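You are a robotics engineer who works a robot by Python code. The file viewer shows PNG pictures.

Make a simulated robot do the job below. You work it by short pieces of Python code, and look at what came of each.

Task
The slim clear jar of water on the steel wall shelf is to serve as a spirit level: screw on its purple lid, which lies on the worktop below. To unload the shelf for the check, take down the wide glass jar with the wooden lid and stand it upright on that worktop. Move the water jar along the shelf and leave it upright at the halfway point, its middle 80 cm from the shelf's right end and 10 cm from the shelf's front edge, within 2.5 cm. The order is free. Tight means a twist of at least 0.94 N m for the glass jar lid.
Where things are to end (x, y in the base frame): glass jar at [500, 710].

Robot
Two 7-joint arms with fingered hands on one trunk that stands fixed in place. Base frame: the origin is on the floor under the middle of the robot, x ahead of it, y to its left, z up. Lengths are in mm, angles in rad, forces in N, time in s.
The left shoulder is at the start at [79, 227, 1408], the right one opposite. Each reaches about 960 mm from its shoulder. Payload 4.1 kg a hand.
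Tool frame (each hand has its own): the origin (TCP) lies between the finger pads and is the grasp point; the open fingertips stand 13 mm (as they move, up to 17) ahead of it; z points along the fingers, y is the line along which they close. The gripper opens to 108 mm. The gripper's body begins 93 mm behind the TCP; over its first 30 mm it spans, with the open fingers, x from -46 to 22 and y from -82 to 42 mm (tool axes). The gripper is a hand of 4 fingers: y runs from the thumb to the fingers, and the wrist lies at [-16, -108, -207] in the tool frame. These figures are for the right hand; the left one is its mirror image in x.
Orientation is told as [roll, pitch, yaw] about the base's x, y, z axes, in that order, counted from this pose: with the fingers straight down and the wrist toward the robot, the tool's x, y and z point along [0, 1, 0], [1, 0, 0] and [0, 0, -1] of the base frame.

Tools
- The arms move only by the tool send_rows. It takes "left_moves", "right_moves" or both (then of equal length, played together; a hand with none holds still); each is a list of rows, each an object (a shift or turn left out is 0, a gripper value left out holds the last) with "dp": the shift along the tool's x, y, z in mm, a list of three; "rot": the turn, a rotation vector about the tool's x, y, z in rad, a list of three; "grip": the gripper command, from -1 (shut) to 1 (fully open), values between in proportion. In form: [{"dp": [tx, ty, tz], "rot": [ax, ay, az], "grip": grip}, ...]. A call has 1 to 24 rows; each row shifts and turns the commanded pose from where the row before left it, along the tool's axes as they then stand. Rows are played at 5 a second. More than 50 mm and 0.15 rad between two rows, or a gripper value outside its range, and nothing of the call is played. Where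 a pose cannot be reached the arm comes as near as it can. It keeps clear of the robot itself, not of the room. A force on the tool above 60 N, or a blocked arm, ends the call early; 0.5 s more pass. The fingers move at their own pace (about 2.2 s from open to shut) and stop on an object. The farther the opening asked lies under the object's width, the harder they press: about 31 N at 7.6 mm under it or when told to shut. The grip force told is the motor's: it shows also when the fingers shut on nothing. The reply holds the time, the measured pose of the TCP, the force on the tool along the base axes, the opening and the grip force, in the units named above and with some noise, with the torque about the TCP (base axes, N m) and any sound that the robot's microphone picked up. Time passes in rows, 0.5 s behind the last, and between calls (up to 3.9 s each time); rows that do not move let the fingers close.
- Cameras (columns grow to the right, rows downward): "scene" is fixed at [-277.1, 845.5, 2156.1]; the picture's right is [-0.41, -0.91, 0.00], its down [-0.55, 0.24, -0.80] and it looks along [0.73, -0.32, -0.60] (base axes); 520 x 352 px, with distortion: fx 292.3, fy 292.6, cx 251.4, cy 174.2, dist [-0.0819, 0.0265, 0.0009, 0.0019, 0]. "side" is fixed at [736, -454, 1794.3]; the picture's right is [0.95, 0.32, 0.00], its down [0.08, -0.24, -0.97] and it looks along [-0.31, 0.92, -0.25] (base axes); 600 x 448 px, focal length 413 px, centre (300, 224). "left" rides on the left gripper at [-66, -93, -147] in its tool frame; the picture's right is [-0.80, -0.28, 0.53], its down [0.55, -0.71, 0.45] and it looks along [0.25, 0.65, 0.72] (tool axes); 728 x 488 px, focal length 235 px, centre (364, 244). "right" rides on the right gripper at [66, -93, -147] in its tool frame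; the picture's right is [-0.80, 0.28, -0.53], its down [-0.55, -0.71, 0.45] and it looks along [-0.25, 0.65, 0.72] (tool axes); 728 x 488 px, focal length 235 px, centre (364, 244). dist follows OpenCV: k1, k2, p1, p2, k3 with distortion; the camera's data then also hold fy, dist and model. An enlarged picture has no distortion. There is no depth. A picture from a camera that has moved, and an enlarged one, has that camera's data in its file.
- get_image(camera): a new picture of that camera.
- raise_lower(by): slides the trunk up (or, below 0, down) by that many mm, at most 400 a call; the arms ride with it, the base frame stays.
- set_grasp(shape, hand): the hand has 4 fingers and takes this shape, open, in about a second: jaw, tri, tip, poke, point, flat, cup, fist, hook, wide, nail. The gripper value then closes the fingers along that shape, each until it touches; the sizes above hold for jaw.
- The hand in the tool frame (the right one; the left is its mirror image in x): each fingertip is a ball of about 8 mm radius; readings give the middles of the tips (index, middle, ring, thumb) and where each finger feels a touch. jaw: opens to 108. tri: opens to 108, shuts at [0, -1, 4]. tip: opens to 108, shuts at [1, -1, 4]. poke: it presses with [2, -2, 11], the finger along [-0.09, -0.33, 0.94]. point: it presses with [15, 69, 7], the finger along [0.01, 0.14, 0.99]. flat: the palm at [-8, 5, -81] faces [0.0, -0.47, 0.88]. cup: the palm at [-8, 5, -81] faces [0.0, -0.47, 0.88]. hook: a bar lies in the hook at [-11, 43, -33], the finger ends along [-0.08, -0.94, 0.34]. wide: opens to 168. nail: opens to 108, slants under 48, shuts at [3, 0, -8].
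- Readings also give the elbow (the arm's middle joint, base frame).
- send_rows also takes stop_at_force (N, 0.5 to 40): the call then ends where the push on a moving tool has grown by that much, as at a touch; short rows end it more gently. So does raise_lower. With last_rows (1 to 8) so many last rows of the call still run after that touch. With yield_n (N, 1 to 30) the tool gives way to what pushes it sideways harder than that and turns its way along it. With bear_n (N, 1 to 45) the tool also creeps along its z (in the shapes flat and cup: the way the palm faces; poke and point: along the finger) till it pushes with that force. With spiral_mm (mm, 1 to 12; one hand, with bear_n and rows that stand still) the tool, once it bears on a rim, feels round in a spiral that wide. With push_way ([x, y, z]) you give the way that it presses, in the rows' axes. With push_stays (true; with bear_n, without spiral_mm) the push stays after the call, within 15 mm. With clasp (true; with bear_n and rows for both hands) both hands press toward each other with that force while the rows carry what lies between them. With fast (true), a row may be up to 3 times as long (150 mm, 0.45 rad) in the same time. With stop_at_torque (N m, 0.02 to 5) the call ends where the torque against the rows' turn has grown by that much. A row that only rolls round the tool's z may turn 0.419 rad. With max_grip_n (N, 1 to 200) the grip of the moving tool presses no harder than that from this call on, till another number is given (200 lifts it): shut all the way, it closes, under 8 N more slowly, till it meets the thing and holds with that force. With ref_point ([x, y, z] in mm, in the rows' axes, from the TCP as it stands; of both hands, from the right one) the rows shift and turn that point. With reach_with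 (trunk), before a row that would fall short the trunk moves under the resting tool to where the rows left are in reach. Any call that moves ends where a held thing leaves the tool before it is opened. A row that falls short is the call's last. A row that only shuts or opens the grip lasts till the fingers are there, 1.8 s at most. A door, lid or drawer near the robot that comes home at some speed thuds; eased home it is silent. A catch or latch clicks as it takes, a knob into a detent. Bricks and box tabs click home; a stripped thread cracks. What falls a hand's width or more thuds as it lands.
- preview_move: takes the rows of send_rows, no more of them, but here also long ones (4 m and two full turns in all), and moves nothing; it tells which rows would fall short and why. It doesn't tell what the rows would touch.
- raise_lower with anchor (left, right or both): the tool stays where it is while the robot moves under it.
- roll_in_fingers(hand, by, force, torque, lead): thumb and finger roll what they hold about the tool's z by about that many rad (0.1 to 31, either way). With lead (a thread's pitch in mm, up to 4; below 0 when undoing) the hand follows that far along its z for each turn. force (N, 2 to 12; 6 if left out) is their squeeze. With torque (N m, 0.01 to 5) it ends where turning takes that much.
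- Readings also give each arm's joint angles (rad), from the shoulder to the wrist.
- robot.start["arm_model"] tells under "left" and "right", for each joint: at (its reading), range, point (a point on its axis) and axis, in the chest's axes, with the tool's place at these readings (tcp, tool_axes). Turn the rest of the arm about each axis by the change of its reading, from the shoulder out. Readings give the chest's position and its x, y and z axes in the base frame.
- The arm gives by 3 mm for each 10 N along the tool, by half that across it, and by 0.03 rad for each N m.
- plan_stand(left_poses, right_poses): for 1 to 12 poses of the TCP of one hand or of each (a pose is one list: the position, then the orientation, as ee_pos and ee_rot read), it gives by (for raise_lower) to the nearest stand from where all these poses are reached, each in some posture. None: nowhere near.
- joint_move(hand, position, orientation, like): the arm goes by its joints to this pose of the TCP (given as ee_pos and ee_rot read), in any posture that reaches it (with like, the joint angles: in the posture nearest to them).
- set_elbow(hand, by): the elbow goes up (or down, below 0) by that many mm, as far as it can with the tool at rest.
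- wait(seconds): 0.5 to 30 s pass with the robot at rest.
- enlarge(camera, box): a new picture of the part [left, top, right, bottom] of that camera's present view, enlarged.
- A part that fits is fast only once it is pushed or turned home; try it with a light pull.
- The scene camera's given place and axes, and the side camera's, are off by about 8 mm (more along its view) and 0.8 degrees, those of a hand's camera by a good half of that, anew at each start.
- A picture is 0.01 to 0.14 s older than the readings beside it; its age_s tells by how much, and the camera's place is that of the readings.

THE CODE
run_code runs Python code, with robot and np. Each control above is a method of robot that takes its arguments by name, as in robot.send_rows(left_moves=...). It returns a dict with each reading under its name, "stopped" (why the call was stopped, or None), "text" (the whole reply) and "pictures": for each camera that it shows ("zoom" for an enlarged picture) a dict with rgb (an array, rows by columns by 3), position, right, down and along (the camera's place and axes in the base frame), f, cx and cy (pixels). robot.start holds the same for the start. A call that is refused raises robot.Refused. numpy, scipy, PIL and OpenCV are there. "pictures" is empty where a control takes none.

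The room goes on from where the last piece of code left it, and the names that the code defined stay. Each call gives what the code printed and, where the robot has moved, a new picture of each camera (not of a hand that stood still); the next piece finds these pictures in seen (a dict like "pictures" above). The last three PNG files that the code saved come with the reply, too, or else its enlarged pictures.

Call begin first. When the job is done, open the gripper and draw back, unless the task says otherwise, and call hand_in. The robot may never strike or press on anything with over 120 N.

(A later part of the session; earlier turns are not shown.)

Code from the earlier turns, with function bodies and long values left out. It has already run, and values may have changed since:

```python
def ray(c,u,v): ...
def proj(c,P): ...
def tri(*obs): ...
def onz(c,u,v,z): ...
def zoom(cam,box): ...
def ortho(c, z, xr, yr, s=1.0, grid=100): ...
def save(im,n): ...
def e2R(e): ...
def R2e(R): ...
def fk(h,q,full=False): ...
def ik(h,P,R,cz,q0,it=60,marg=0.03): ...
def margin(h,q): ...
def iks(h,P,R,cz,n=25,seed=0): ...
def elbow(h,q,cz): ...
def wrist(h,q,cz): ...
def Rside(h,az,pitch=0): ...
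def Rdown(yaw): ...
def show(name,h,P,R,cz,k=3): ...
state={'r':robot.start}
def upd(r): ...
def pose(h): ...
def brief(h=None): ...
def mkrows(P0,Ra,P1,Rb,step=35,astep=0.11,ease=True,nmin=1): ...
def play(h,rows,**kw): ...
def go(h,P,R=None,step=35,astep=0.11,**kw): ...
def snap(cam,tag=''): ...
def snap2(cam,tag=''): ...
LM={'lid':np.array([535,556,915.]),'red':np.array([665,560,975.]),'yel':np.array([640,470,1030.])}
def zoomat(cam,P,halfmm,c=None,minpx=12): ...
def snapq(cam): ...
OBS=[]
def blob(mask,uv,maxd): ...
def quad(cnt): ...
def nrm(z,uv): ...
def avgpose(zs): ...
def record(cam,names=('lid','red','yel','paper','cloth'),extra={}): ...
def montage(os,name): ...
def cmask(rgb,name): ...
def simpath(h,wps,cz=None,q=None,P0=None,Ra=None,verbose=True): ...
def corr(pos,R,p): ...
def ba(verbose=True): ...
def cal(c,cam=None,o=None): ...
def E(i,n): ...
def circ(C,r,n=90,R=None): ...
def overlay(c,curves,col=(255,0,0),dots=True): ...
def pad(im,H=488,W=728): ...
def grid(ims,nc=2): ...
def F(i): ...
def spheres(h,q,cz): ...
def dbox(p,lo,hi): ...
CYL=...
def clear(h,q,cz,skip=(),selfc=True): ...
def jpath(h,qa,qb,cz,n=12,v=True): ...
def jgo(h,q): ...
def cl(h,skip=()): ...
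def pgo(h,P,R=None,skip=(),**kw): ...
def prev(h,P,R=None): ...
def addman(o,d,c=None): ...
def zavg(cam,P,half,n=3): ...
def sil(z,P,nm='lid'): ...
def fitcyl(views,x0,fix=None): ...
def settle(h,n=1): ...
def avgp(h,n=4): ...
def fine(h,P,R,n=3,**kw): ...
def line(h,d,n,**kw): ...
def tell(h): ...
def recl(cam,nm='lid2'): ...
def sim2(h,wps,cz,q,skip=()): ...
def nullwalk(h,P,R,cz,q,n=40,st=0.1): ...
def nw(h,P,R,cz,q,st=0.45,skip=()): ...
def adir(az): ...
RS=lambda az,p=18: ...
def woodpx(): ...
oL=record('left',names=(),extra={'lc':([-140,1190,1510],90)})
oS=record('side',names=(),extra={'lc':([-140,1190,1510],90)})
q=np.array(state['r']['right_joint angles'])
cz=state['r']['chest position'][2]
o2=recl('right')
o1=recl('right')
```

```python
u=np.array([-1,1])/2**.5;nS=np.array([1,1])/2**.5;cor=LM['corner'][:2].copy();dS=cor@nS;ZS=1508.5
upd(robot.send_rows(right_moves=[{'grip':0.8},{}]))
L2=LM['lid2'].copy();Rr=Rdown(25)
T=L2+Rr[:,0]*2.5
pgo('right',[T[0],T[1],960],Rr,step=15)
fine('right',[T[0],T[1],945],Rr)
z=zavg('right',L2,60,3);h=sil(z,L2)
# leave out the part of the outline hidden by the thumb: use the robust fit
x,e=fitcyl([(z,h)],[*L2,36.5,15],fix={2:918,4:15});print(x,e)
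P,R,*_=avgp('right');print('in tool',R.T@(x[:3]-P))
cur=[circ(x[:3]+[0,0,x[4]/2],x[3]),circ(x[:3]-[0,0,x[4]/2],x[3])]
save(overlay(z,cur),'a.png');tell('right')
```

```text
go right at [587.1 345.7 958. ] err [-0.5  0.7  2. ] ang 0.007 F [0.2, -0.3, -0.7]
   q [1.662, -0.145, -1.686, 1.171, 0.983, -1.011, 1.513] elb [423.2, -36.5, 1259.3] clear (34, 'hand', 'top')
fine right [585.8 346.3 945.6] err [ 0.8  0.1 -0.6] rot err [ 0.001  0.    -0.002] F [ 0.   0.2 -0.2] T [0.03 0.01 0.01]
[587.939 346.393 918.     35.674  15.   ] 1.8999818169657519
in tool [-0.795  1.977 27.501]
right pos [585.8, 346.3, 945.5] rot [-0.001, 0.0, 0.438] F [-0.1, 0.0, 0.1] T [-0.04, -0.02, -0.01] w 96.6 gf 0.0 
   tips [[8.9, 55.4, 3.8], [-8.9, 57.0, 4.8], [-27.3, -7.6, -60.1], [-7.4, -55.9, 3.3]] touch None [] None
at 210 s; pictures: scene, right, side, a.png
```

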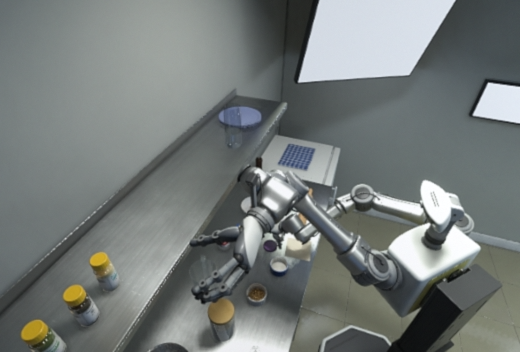

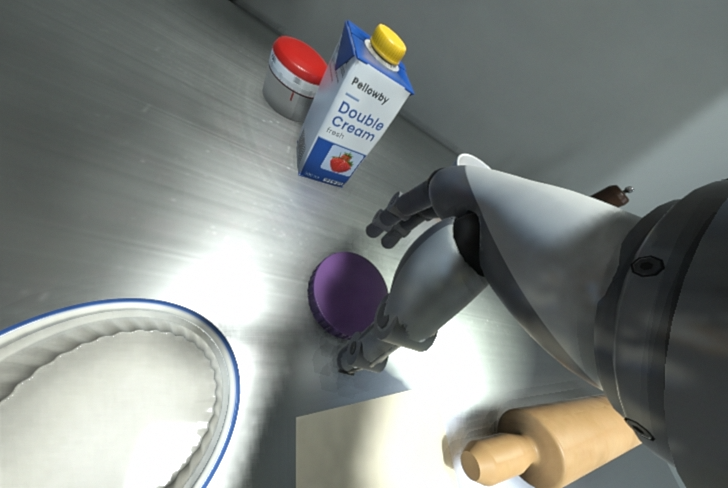

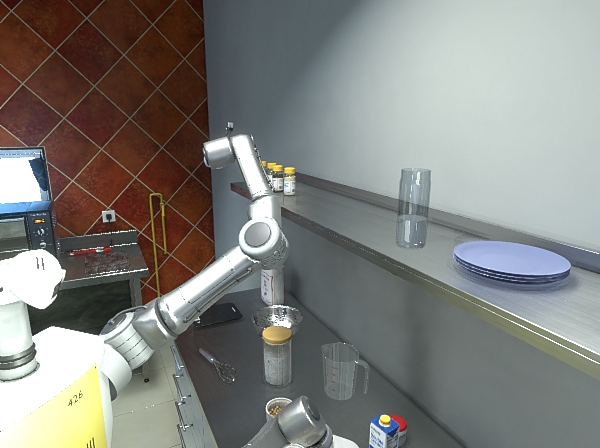

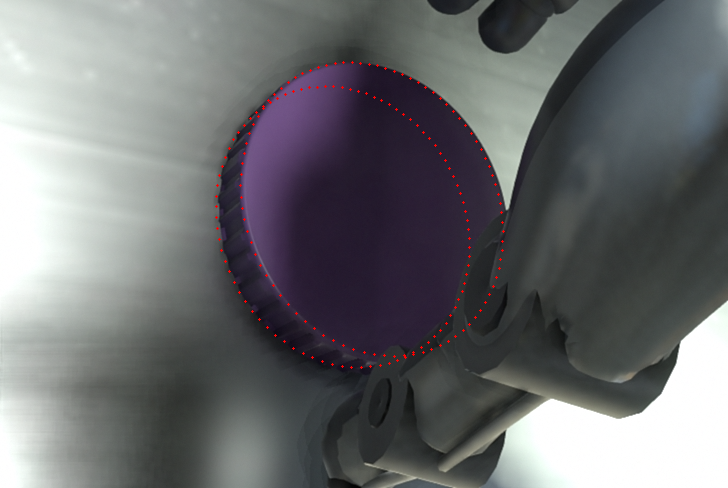

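```python
upd(robot.send_rows(right_moves=[{'dp':[1.0,1.2,4]},{'dp':[0,0,6]},{'dp':[0,0,5]}]))
r=line('right',[0,0,-13],13,stop_at_force=2.0);tell('right')
line('right',[0,0,1.2],1)
upd(robot.send_rows(right_moves=[{'grip':0.48},{}]));tell('right')
upd(robot.send_rows(right_moves=[{'grip':-1},{},{},{}],max_grip_n=20));tell('right')
print(avgp('right'))
zg=zavg('right',L2,60,2)
line('right',[0,0,40],8);tell('right')
zh=zavg('right',L2+[0,0,40],60,2);save(grid([zg['rgb'],zh['rgb']]),'a.png')
```

```text
STOPPED stopped in row 11 (right hand): the force on the tool changed by as much as was asked; the commanded pose now lies on the row's line, as far along as the tool got
right pos [586.7, 347.2, 922.9] rot [0.0, -0.001, 0.437] F [0.1, 0.0, 1.2] T [0.02, -0.04, 0.02] w 96.6 gf 0.0 
   tips [[8.9, 55.4, 3.8], [-8.7, 57.6, 4.0], [-27.3, -7.6, -60.1], [-7.4, -55.9, 3.3]] touch [None, [-12.8, 58.9, 13.3], None, None] ["right joints allow a turn about the tool's z of: [0.349, -0.698]"] stopped in row 11 (right hand): the force on the tool changed by as much as was asked; the commanded pose now lies on the row's line, as far along as the tool got
right pos [586.0, 348.2, 924.2] rot [0.0, 0.0, 0.437] F [0.7, -0.6, 0.0] T [-0.02, -0.02, -0.02] w 81.4 gf 0.0 
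   tips [[9.1, 47.4, 4.7], [-9.8, 48.2, 4.2], [-26.8, -7.6, -58.4], [-5.2, -48.4, 3.3]] touch None ["right joints allow a turn about the tool's z of: [0.349, -0.698]"] None
right pos [586.0, 348.2, 924.1] rot [0.0, 0.0, 0.437] F [0.1, 0.4, 0.1] T [-0.04, 0.02, 0.02] w 66.8 gf 20.0 
   tips [[10.2, 39.8, 3.2], [-8.5, 41.1, 4.0], [-27.3, -6.7, -67.4], [-4.3, -44.5, 3.6]] touch [[8.4, 35.0, 4.3], [-9.0, 36.2, 3.8], None, [-2.8, -39.3, 3.2]] ["right joints allow a turn about the tool's z of: [0.349, -0.698]"] None
(array([586. , 348.2, 924.1]), array([[-0.423,  0.906,  0.   ],
       [ 0.906,  0.423,  0.   ],
       [ 0.   ,  0.   , -1.   ]]), array([-0.15 ,  0.175, -0.025]), array([ 0.015, -0.003,  0.022]), array([[ 10.2 ,  39.8 ,   3.2 ],
       [ -8.5 ,  41.1 ,   4.  ],
       [-27.  ,  -4.15, -71.05],
       [ -4.3 , -44.5 ,   3.6 ]]))
right pos [587.3, 347.3, 965.5] rot [0.0, 0.0, 0.437] F [-0.2, -0.1, -1.1] T [-0.02, -0.02, -0.02] w 66.8 gf 20.4 
   tips [[10.2, 39.8, 3.2], [-8.5, 41.1, 4.0], [-27.1, -3.8, -71.3], [-4.3, -44.5, 3.6]] touch [[8.2, 35.2, 4.8], [-8.5, 36.1, 4.0], None, [-3.5, -38.8, 2.8]] ["right joints allow a turn about the tool's z of: [0.349, -0.873]"] None
at 221 s; pictures: scene, right, side, a.png
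```

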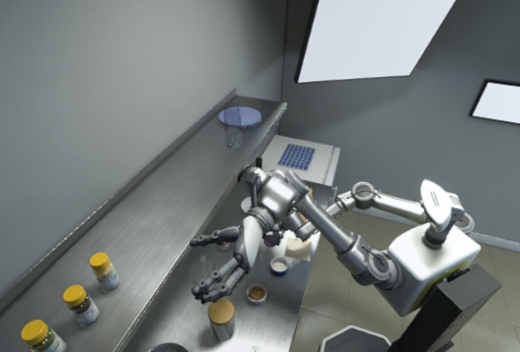

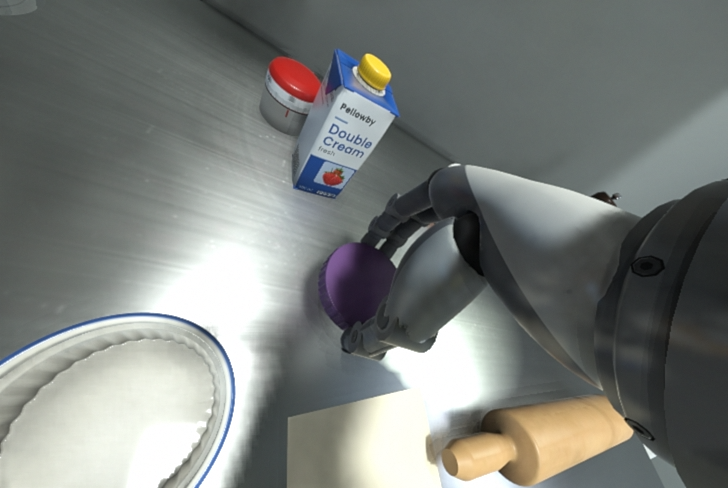

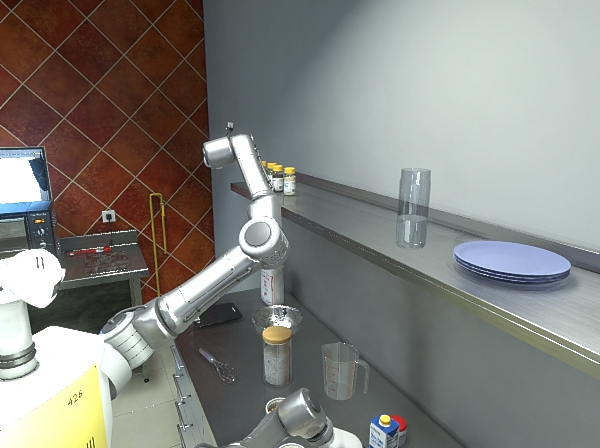

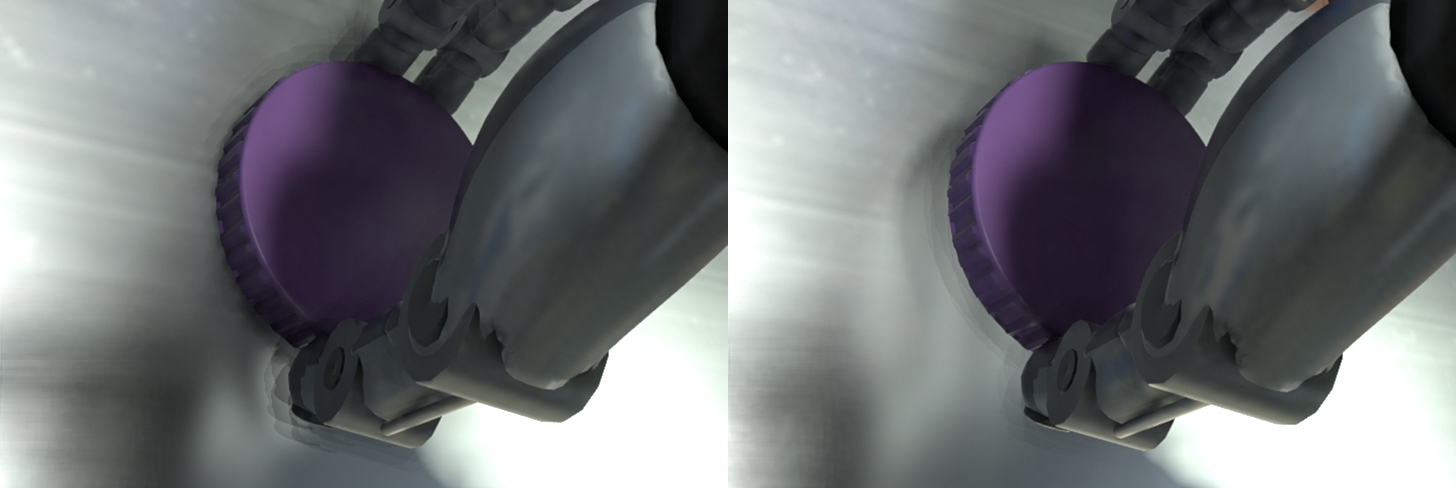

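```python
pgo('right',[585,300,1080],Rdown(25),step=25)
pgo('right',[600,-150,1200],Rdown(20))
tell('right')
pgo('left',[300,620,1680],RS(50,15))
pgo('left',[480,460,1680],RS(30,15))
brief('left')
```

```text
go right at [ 584.7  299.9 1078.4] err [0.3 0.1 1.6] ang 0.007 F [-0.8, 0.9, 0.4]
   q [1.798, 0.091, -1.548, 1.482, 1.065, -1.143, 1.52] elb [451.1, -99.3, 1337.8] clear (97, 'hand', 'carton')
go right at [ 598.5 -149.  1202.2] err [ 1.5 -1.  -2.2] ang 0.009 F [0.3, 0.5, 0.2]
   q [1.751, 1.264, -1.487, 2.262, 1.274, -1.077, 1.173] elb [331.5, -498.5, 1423.4] clear (241, 'hand', 'pin2')
right pos [598.5, -149.0, 1202.2] rot [-0.005, 0.006, 0.345] F [0.3, 0.5, 0.2] T [-0.06, -0.04, 0.01] w 66.8 gf 19.2 
   tips [[10.2, 39.8, 3.2], [-8.5, 41.1, 4.0], [-27.1, -3.8, -71.3], [-4.3, -44.5, 3.6]] touch [[8.4, 35.3, 3.5], [-7.5, 35.9, 4.5], None, [-2.9, -38.6, 2.5]] ["right joints allow a turn about the tool's z of: [2.793, -3.84]"] None
go left at [ 299.5  617.5 1681. ] err [ 0.5  2.5 -1. ] ang 0.003 F [0.5, 0.0, 0.8]
   q [2.077, 0.332, 0.883, 1.674, -1.721, -1.141, 0.911] elb [414.6, 202.8, 1505.2] clear (179, 'hand', 'shelf')
go left at [ 481.1  460.7 1680.8] err [-1.1 -0.7 -0.8] ang 0.002 F [0.7, -1.0, 0.6]
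   q [2.032, -0.003, 0.885, 1.59, -1.696, -1.309, 1.124] elb [413.6, 88.3, 1446.9] clear (157, 'hand', 'shelf')
left pos [481.1, 460.7, 1680.8] rot [-1.307, 0.0, 2.094] F [0.7, -1.0, 0.6] T [0.03, 0.03, -0.03] w 103.3 gf 0.0 q [2.032, -0.003, 0.885, 1.59, -1.696, -1.309, 1.124] elb [413.6, 88.3, 1446.9]
  t 232.5 chest [4.5, 0.7, 1267.9] stopped None
at 233 s; pictures: scene, right, left, side
```

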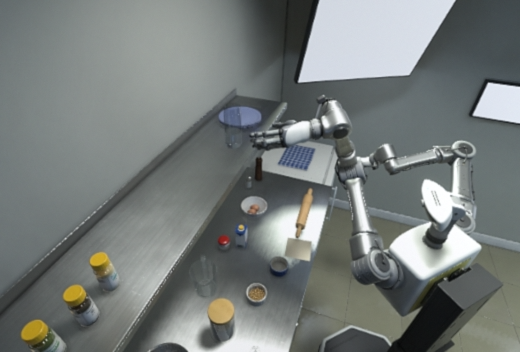

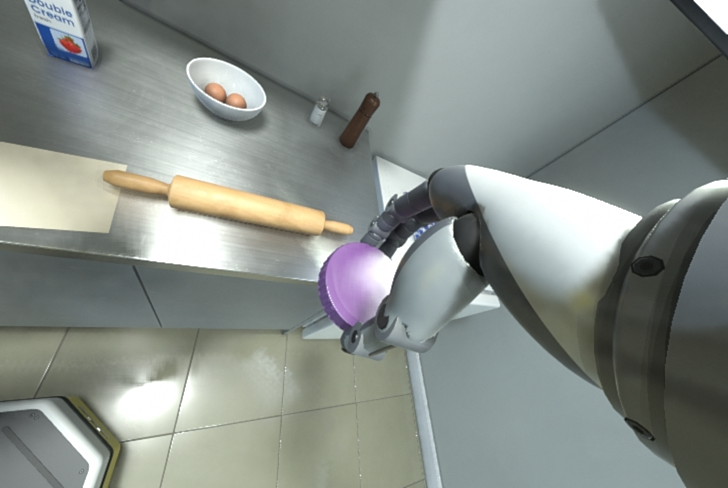

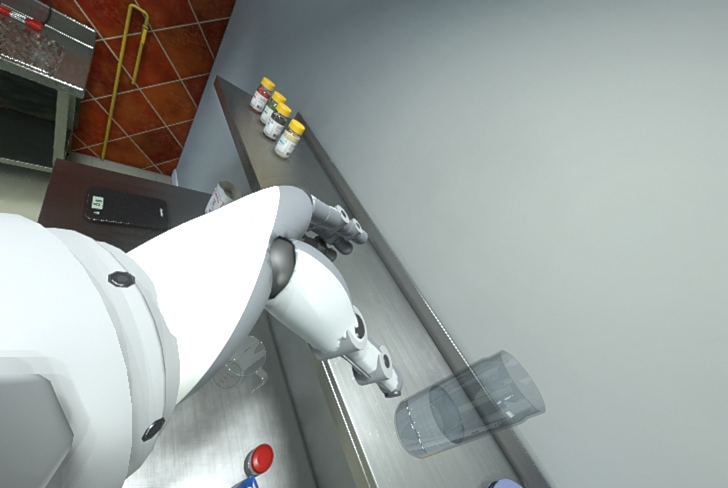

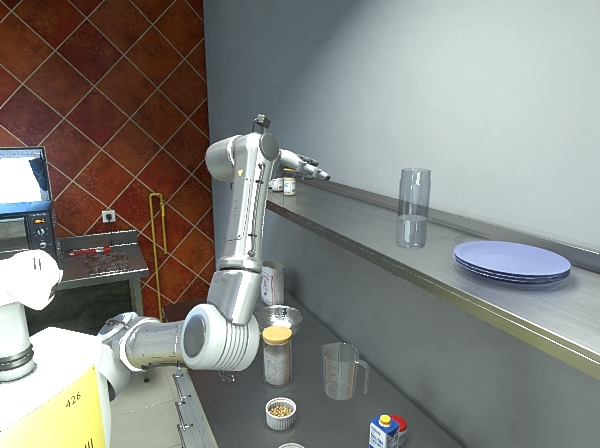

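```python
upd(robot.raise_lower(by=82))
Rj=RS(20,15);aj=adir(20);Jc=np.r_[(LM['mouth'][:2]+LM['wat'][:2])/2,1610]
pgo('left',Jc-aj*125+[0,0,20],Rj,step=25)
r=upd(robot.set_elbow(hand='left',by=-60));brief('left');print(cl('left'))
```

```text
go left at [ 577.   446.4 1629.5] err [-2.   2.1  0.5] ang 0.004 F [0.9, 0.3, 0.4]
   q [1.573, 0.035, 0.595, 1.801, -1.239, -1.541, 1.176] elb [467.2, 148.4, 1365.4] clear (86, 'hand', 'shelf')
left pos [577.9, 447.8, 1630.3] rot [-1.315, 0.005, 1.923] F [-0.6, 0.7, 0.0] T [0.01, -0.02, 0.01] w 103.3 gf 0.0 q [1.41, 0.305, 0.276, 1.831, -0.983, -1.861, 1.349] elb [475.7, 252.8, 1339.3]
  t 237.7 chest [6.7, -0.8, 1350.9] stopped None
(85, 'hand', 'shelf')
at 238 s; pictures: scene, right, left, side
```

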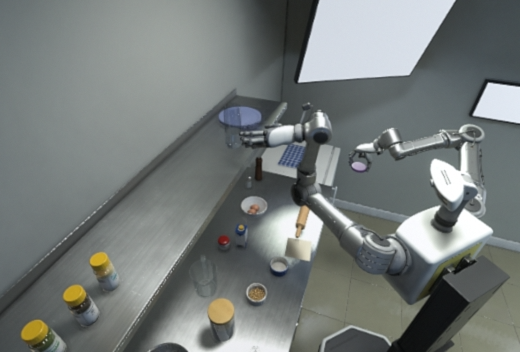

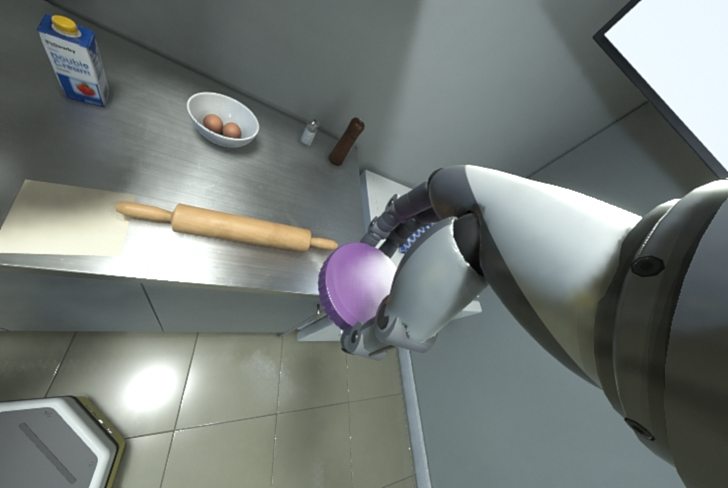

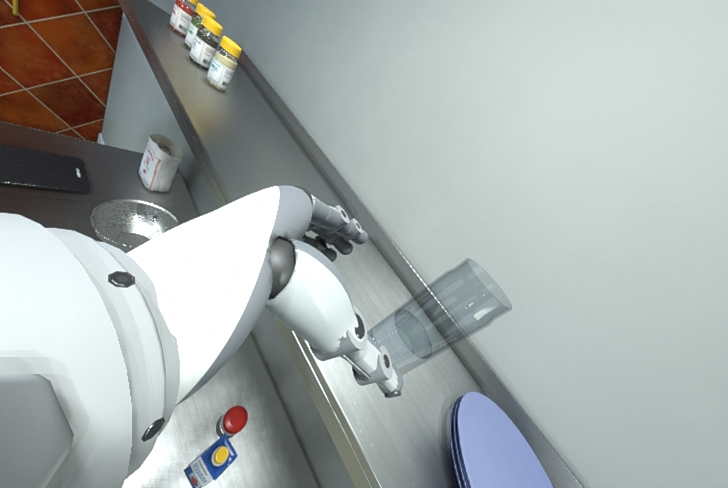

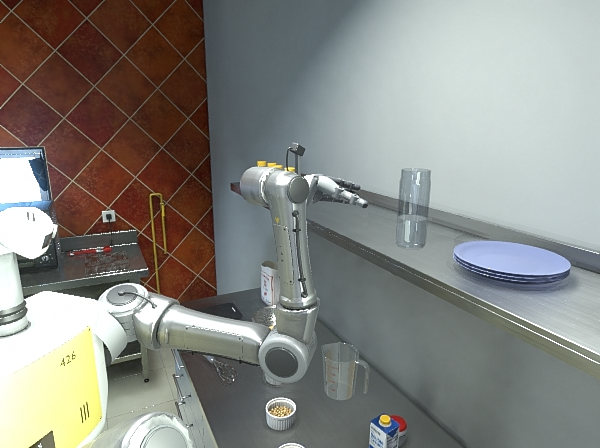

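```python
def prevpath(h,wps,nper=4):
    P0,Ra=pose(h);rows=[]
    for P1,Rb in wps:
        rows+=mkrows(P0,Ra,P1,Rb,step=1e9,astep=1e9,ease=False,nmin=nper);P0,Ra=np.array(P1,float),Rb
    print(robot.preview_move(**{h+'_moves':rows})['text'])
route=[(Jc,Rj),([630,340,1635],RS(12,15)),([690,215,1600],RS(0,15)),([690,215,1400],RS(0,15)),([660,260,1150],RS(0,15)),([640,280,1011],RS(0,15))]
prevpath('left',route)
sim2('left',route,1351,np.array(state['r']['left_joint angles']),skip=('water',))
upd(robot.send_rows(left_moves=[{'grip':1},{}]))
z=zavg('left',Jc+[0,0,10],110,3);m=LM['mouth']
cur=[circ(m,31.5,60),circ([m[0],m[1],LM['wat'][2]],33.3,60),circ([m[0],m[1],1650],33.3,60)]
z2=zavg('side',Jc,110,1)
save(grid([overlay(z,cur),overlay(z2,cur)]),'a.png')
```

```text
every row is in reach
left fingertips at the last pose, as now bent (base frame): [[642.0, 340.0, 1019.0], [638.0, 341.0, 1001.0], [630.0, 341.0, 985.0], [636.0, 217.0, 1003.0]]
[ 692.509  491.289 1610.   ] bad 0 / 5 marg 0.20 [ 1.35  0.33  0.32  1.5  -0.89 -1.61  1.62] elb [ 473.  270. 1325.] wr [ 538.  320. 1648.] (61, 'hand', 'shelf')
[ 630.  340. 1635.] bad 0 / 6 marg 0.15 [ 1.45  0.14  0.18  1.72 -0.99 -1.86  1.47] elb [ 473.  185. 1341.] wr [ 453.  192. 1673.] (65, 'hand', 'shelf')
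[ 690.  215. 1600.] bad 0 / 5 marg 0.16 [ 1.41 -0.05  0.11  1.65 -0.93 -1.79  1.62] elb [ 455.  120. 1307.] wr [ 486.  107. 1638.] (83, 'hand', 'shelf')
[ 690.  215. 1400.] bad 0 / 8 marg 0.23 [ 0.89 -0.17 -0.05  1.89 -1.01 -1.59  1.79] elb [ 373.  126. 1126.] wr [ 486.  107. 1438.] (46, 'hand', 'shelf')
[ 660.  260. 1150.] bad 0 / 10 marg 0.23 [ 0.24 -0.12 -0.19  1.89 -1.07 -1.16  2.21] elb [191. 183. 990.] wr [ 456.  152. 1188.] (0, 'elb', 'body')
[ 640.  280. 1011.] bad 0 / 5 marg 0.29 [ 0.03 -0.04 -0.2   1.68 -1.23 -0.94  2.63] elb [116. 216. 971.] wr [ 436.  172. 1049.] (-6, 'elb', 'body')
at 239 s; pictures: scene, side, a.png
```

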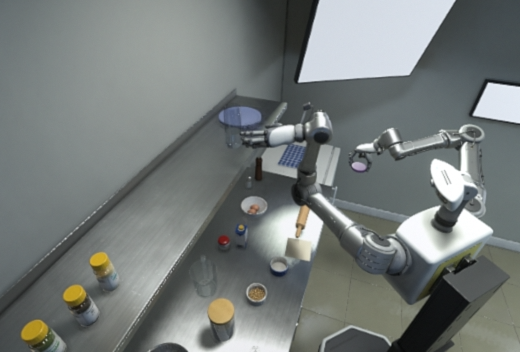

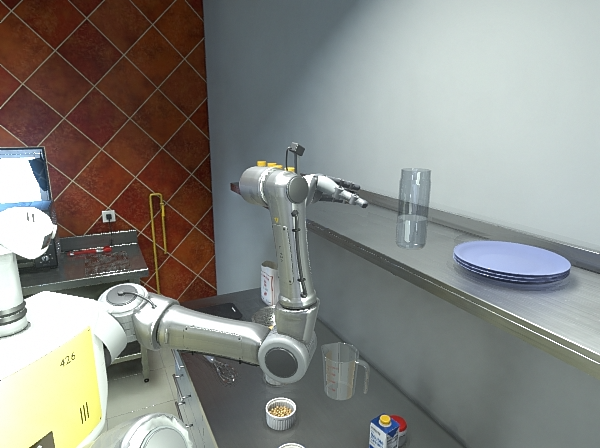

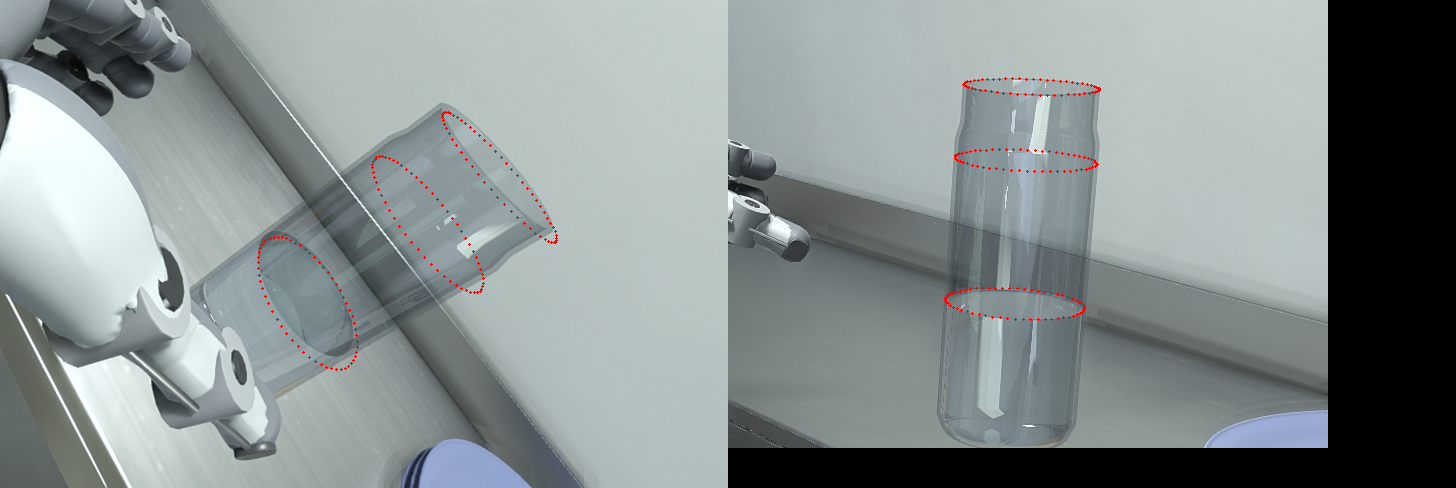

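```python
o=record('left',names=('red','yel'),extra={'wj':(Jc+[0,0,10],110)})
zz=o['ex']['wj'];print(zz['f'],zz['cx'],zz['cy'],z['f'],z['cx'],z['cy'])
o['pts']['mouth']=nrm(z,(497,168));o['pts']['wat']=nrm(z,(305,294));montage([o],'m.png')
ba()
z=E(len(OBS)-1,'wj');m=LM['mouth']
cur=[circ(m,31.8,60),circ([m[0],m[1],LM['wat'][2]],33.5,60),circ([m[0],m[1],1650],33.5,60)]
save(overlay(z,cur),'a.png')
```

```text
obs 26 left ['red', 'yel']
593.1 182.0 70.8 593.1 182.0 70.8
left [-3.1 -4.3 -3.6  2.6 -8.7  1.7] sd [0.5 0.7 1.  1.  0.8 1.1]
right [-2.   6.9  1.   1.1 -0.1  1.8] sd [0.9 0.9 1.  1.4 1.1 1.1]
side [ 0.1 -3.5  2.1  2.7  4.9 -6.4] sd [2.8 3.  1.9 2.4 2.  1.5]
scene [ 2.9  7.9  7.5 -7.8  0.5 -5.5] sd [3.1 2.  2.5 1.5 1.9 2.1]
cloth [1349.1 -282.6  852.5] [4.3 2.7 4. ]
corner [ 993.4   71.2 1506.7] [2.1 1.  1.4]
lcorner [-146.8 1210.8 1504.5] [4.1 8.  3.3]
lid [538.3 563.7 916.7] [0.5 0.7 1.3]
lid2 [587.5 344.9 916.1] [0.8 0.8 1.9]
mouth [ 691.   492.  1685.3] [1.  1.1 1. ]
p0 [607.2 230.3 909.6] [0.7 0.6 1.3]
p1 [529.6 127.1 911. ] [0.7 0.7 1.5]
p2 [426.9 204.2 911.2] [0.7 0.7 1.5]
p3 [504.  307.1 909.9] [0.6 0.6 1.4]
red [685.5 569.4 960.7] [1.4 1.  2.9]
rice [ 406.5  853.7 1619.2] [0.7 1.3 1.2]
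wat [ 691.6  492.6 1577.9] [0.9 1.  1.1]
wood [ 406.9  854.6 1680.2] [0.8 1.4 1.1]
yel [ 664.1  478.8 1039.4] [0.6 0.7 1.1]
rms 0.5239708527632568 []
nuis [0.248 0.295 0.172 0.434 0.525 0.441]
at 239 s; pictures: m.png, a.png
```

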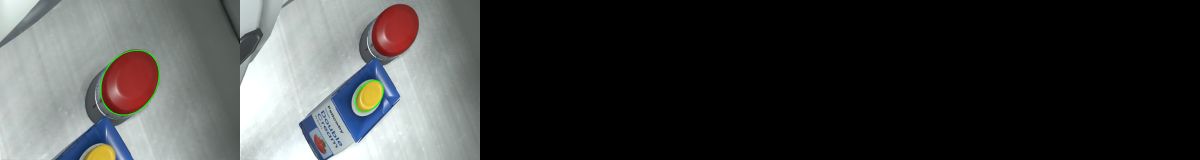

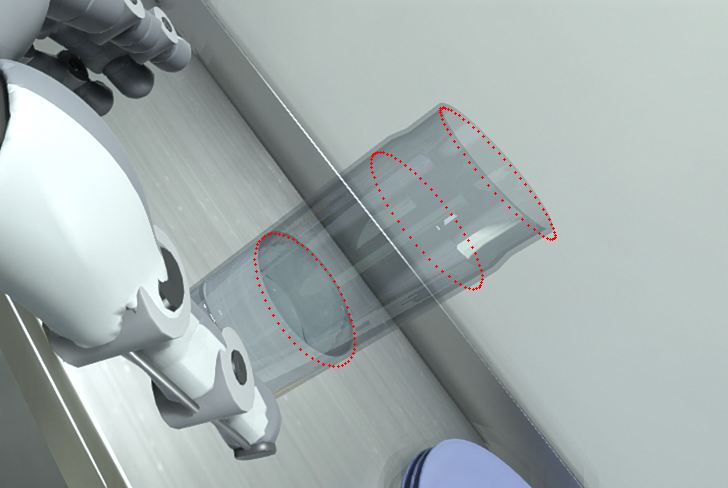

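```python
Jc=np.array([690.7,494,1610]);G=Jc+aj*6
pgo('left',G-aj*70,Rj,step=15,skip=('water',))
pgo('left',G,Rj,step=10,skip=('water',),stop_at_force=3)
P,R,Fm,Tm,tp=avgp('left');print(P,Fm,Tm)
zJ0=zavg('left',Jc+[0,0,40],75,3);m=np.r_[Jc[:2],1685.5]
cur=[circ(m,31.8,60),circ([m[0],m[1],LM['wat'][2]],33.5,60),circ([m[0],m[1],1650],33.5,60)]
z2=zavg('side',Jc,110,1);z3=zavg('scene',Jc,130,1)
save(grid([overlay(zJ0,cur),overlay(z2,cur),z3['rgb']]),'a.png')
```

```text
go left at [ 630.2  473.3 1607.6] err [ 0.4 -1.2  2.4] ang 0.004 F [-0.3, 0.4, 0.7]
   q [1.384, 0.222, 0.408, 1.717, -1.011, -1.651, 1.4] elb [472.1, 230.5, 1322.3] clear (64, 'hand', 'shelf')
go left at [ 696.3  495.8 1612.4] err [ 0.   0.3 -2.4] ang 0.004 F [0.5, -1.0, 0.5]
   q [1.403, 0.262, 0.435, 1.482, -0.979, -1.522, 1.553] elb [472.3, 243.8, 1335.2] clear (68, 'hand', 'shelf')
[ 696.325  495.65  1612.35 ] [ 0.1   -0.075  0.425] [0.003 0.007 0.015]
at 247 s; pictures: scene, left, side, a.png
```

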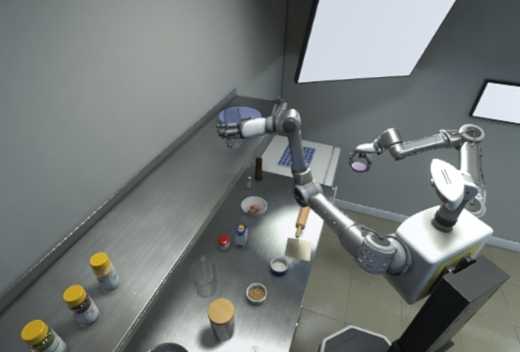

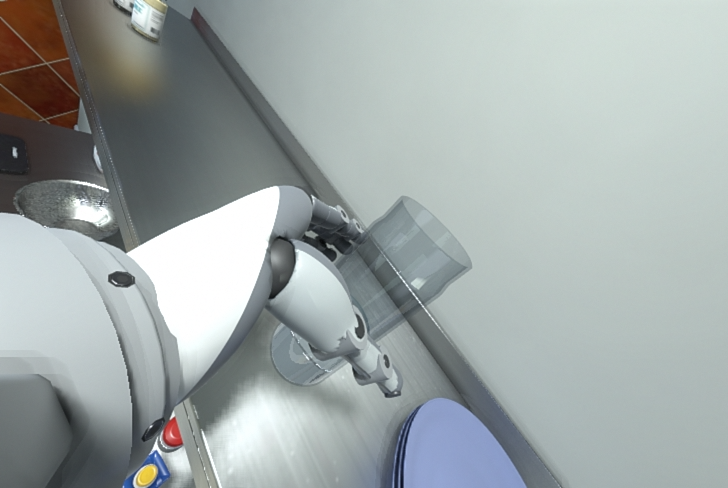

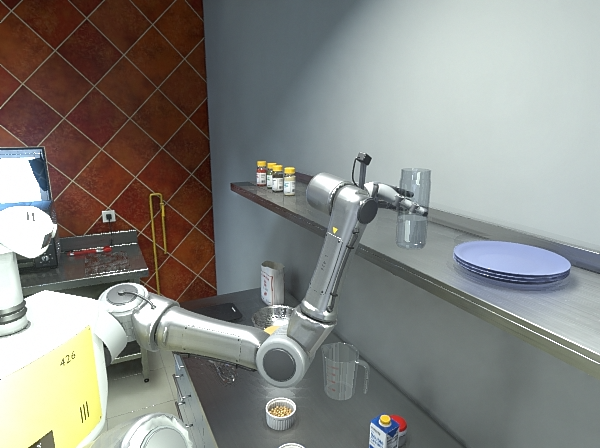

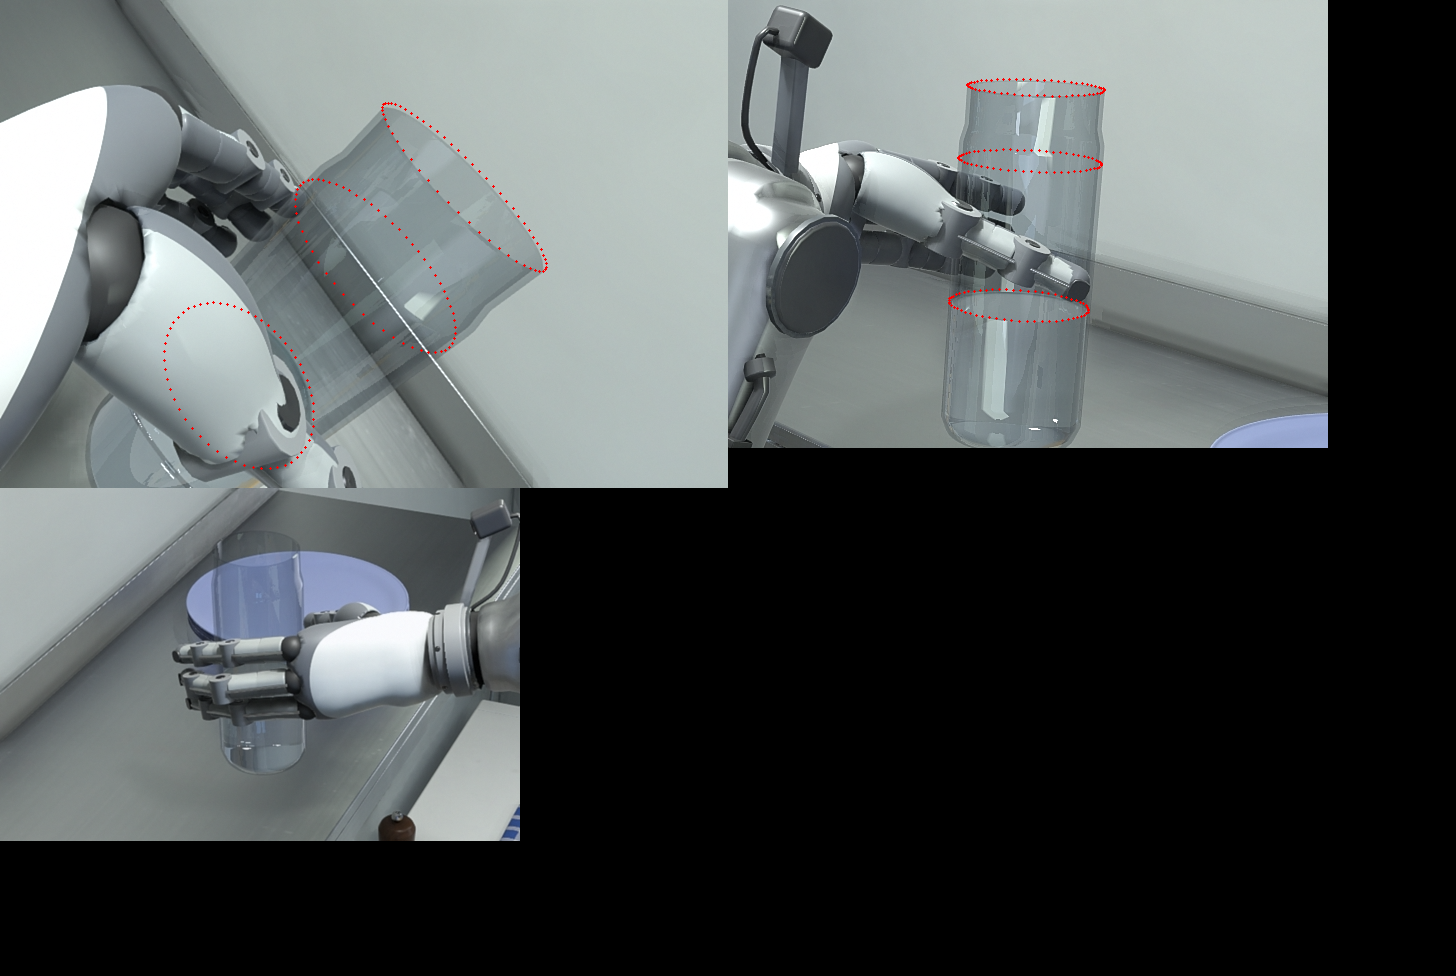

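```python
PJ0,RJ0=P.copy(),R.copy()
upd(robot.send_rows(left_moves=[{'grip':0.5},{}]));tell('left')
upd(robot.send_rows(left_moves=[{'grip':0.38},{}]));tell('left')
upd(robot.send_rows(left_moves=[{'grip':-1},{},{},{},{}],max_grip_n=6));tell('left')
za=zavg('left',Jc+[0,0,40],75,1)
upd(robot.send_rows(left_moves=[{'grip':-1},{},{},{}],max_grip_n=200));tell('left')
zb=zavg('left',Jc+[0,0,40],75,2);z2=zavg('side',Jc,110,1)
save(grid([overlay(za,cur),overlay(zb,cur),overlay(z2,cur)]),'a.png')
```

```text
left pos [696.3, 495.6, 1612.4] rot [-1.305, -0.001, 1.92] F [0.4, 0.3, -0.8] T [0.0, 0.01, -0.03] w 81.7 gf 0.0 
   tips [[-8.6, 47.8, 4.0], [9.5, 47.9, 4.5], [27.6, 48.8, 0.4], [5.2, -47.7, 2.5]] touch None ["left joints allow a turn about the tool's z of: [5.76, -1.92]"] None
left pos [696.3, 495.7, 1612.4] rot [-1.305, -0.001, 1.92] F [0.3, -0.3, 0.7] T [-0.01, 0.0, 0.0] w 76.5 gf 0.0 
   tips [[-8.0, 45.1, 4.1], [10.9, 45.1, 3.4], [26.7, 45.5, -0.3], [4.9, -45.6, 3.2]] touch None ["left joints allow a turn about the tool's z of: [5.76, -1.92]"] None
left pos [696.3, 495.8, 1612.2] rot [-1.305, 0.001, 1.92] F [0.3, -0.4, 0.0] T [0.0, 0.04, -0.01] w 59.3 gf 5.4 
   tips [[-9.5, 33.9, 4.2], [10.8, 36.8, 4.1], [27.9, 36.6, 1.7], [3.7, -40.3, 3.2]] touch [[-7.5, 29.8, 0.3], [9.6, 31.7, 4.5], [27.8, 31.1, 1.1], [4.1, -33.1, 3.7]] ["left joints allow a turn about the tool's z of: [5.76, -1.92]"] None
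left pos [696.5, 495.8, 1612.1] rot [-1.305, 0.001, 1.92] F [0.7, -0.7, 0.6] T [-0.03, 0.01, -0.01] w 49.7 gf 30.8 
   tips [[-8.9, 33.1, 4.2], [9.6, 36.0, 4.6], [28.3, 36.2, 0.0], [3.9, -37.1, 2.7]] touch [[-8.4, 29.0, 2.4], [9.7, 30.8, 3.1], [28.0, 30.6, 0.4], [3.5, -32.7, 3.0]] ["left joints allow a turn about the tool's z of: [5.76, -1.92]"] None
at 253 s; pictures: scene, left, side, a.png
```

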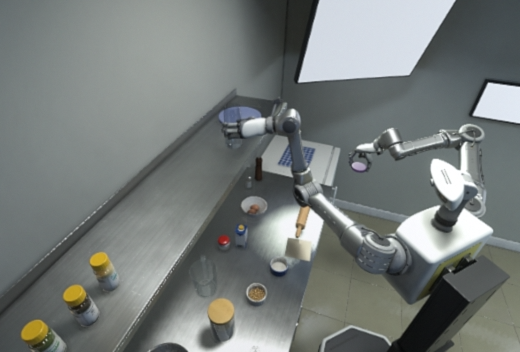

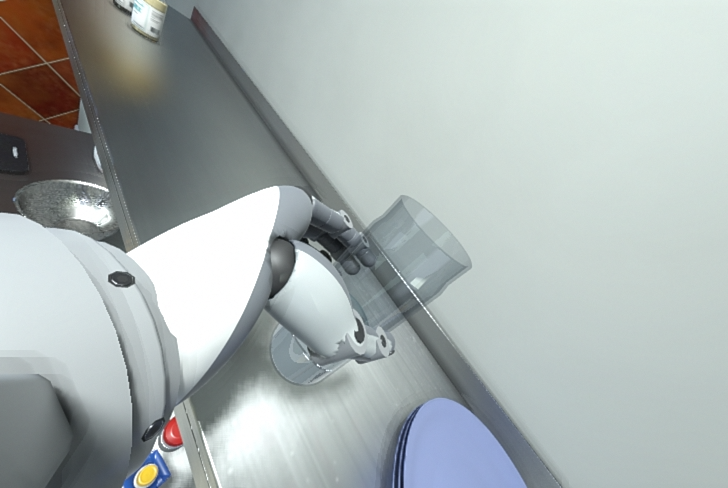

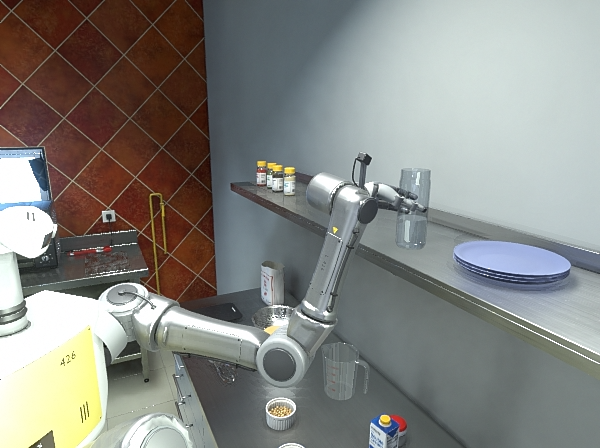

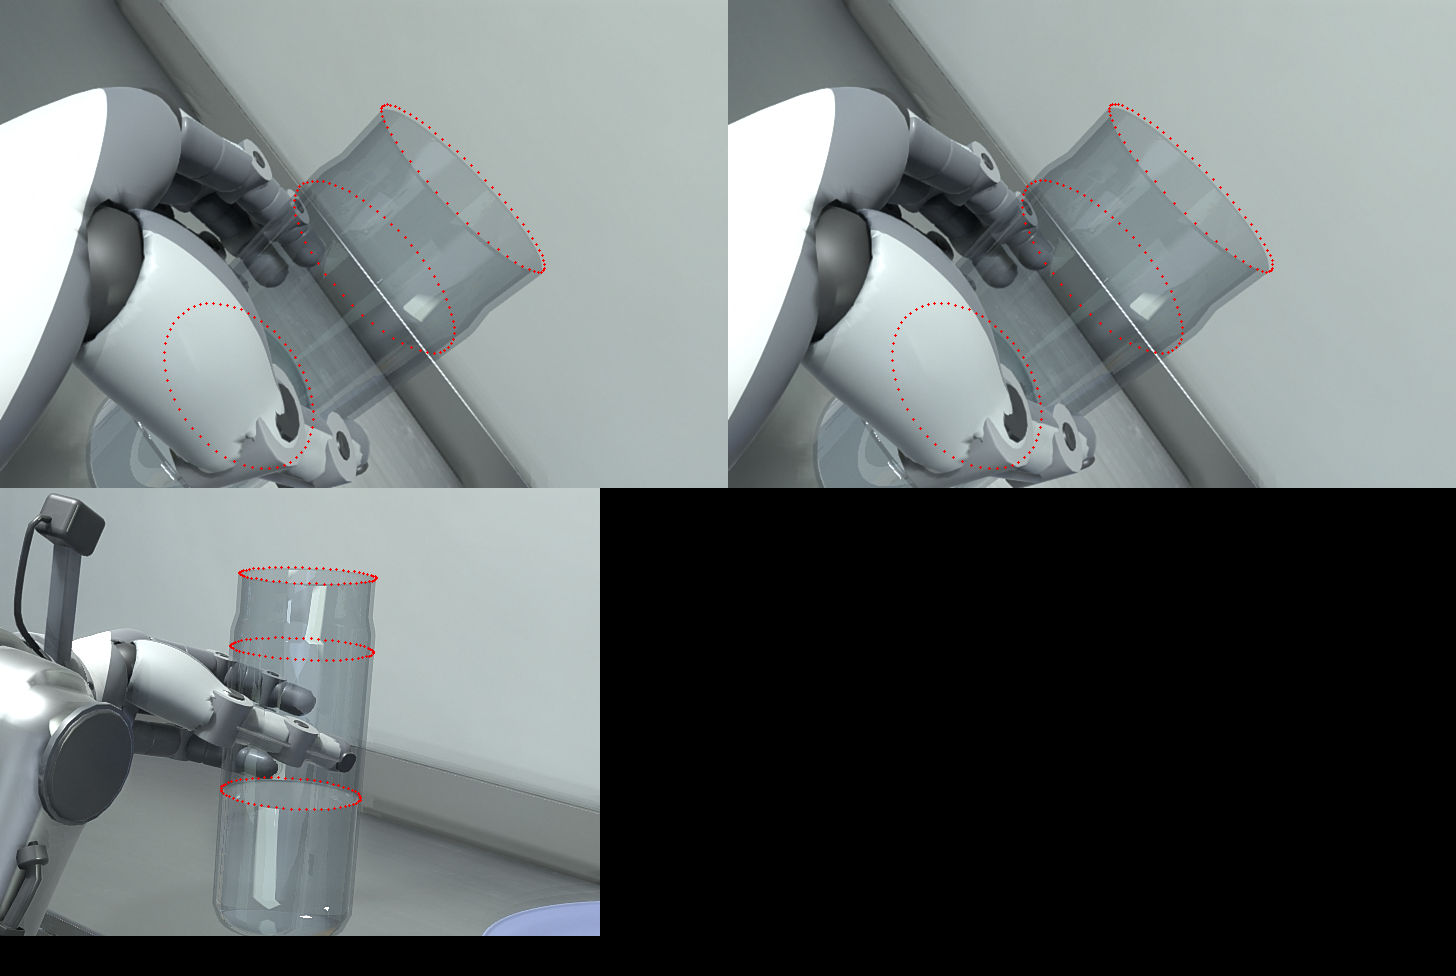

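```python
PJ0,RJ0,*_=avgp('left',3);mt=RJ0.T@(m-PJ0);upt=RJ0.T@np.array([0,0,1.]);print(mt,upt,PJ0)
def jarcur(P,R,mt=mt,upt=upt):
    a=R@upt;c=P+R@mt;x=np.cross([0,1,0],a);x/=np.linalg.norm(x);M=np.stack([x,np.cross(a,x),a],1)
    return [circ(c,31.8,60,M),circ(c-a*35,33.5,60,M),circ(c-a*168,33.5,60,M)]
def chk(name='a.png',extra=()):
    P,R,Fm,Tm,tp=avgp('left',2);print('chk',P,Fm,Tm);cur=jarcur(P,R)
    z=zavg('left',P+R@mt-[0,0,45],100,2);ims=[overlay(z,cur)]
    for cam in extra:
        if zoomat(cam,P,120) is not None: ims.append(overlay(zavg(cam,P,120,1),cur))
    save(grid(ims),name)
CYL.pop('water')
line('left',[0,0,20],10);tell('left')
pgo('left',[660,420,1635],RS(17,15),step=10,astep=0.04)
pgo('left',[630,330,1635],RS(12,15),step=10,astep=0.04)
chk(extra=('side',))
```

```text
[-69.224   0.24  -25.138] [-0.965 -0.001 -0.263] [ 696.467  495.767 1612.1  ]
left pos [697.5, 494.8, 1630.9] rot [-1.305, 0.001, 1.92] F [0.2, -0.1, -4.0] T [0.01, -0.01, 0.01] w 48.7 gf 31.1 
   tips [[-8.2, 32.7, 4.0], [8.8, 36.5, 4.4], [27.9, 36.3, 0.0], [3.9, -37.1, 2.7]] touch [[-7.9, 28.5, 2.4], [10.0, 31.5, 3.1], [28.3, 30.3, -0.3], [4.0, -33.1, 3.3]] ["left joints allow a turn about the tool's z of: [5.76, -1.92]"] None
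go left at [ 660.2  421.1 1635.1] err [-0.2 -1.1 -0.1] ang 0.003 F [0.1, 0.0, -4.8]
   q [1.464, 0.175, 0.36, 1.604, -1.035, -1.662, 1.47] elb [475.4, 199.9, 1342.3] clear (90, 'hand', 'shelf')
go left at [ 627.6  329.5 1635.2] err [ 2.4  0.5 -0.2] ang 0.007 F [-1.0, -0.5, -3.9]
   q [1.497, 0.035, 0.283, 1.73, -1.103, -1.773, 1.396] elb [465.6, 146.2, 1345.0] clear (103, 'hand', 'shelf')
chk [ 627.55  329.4  1635.25] [-0.25  0.05 -4.1 ] [ 0.02  -0.015  0.005]
at 265 s; pictures: scene, left, side, a.png
```

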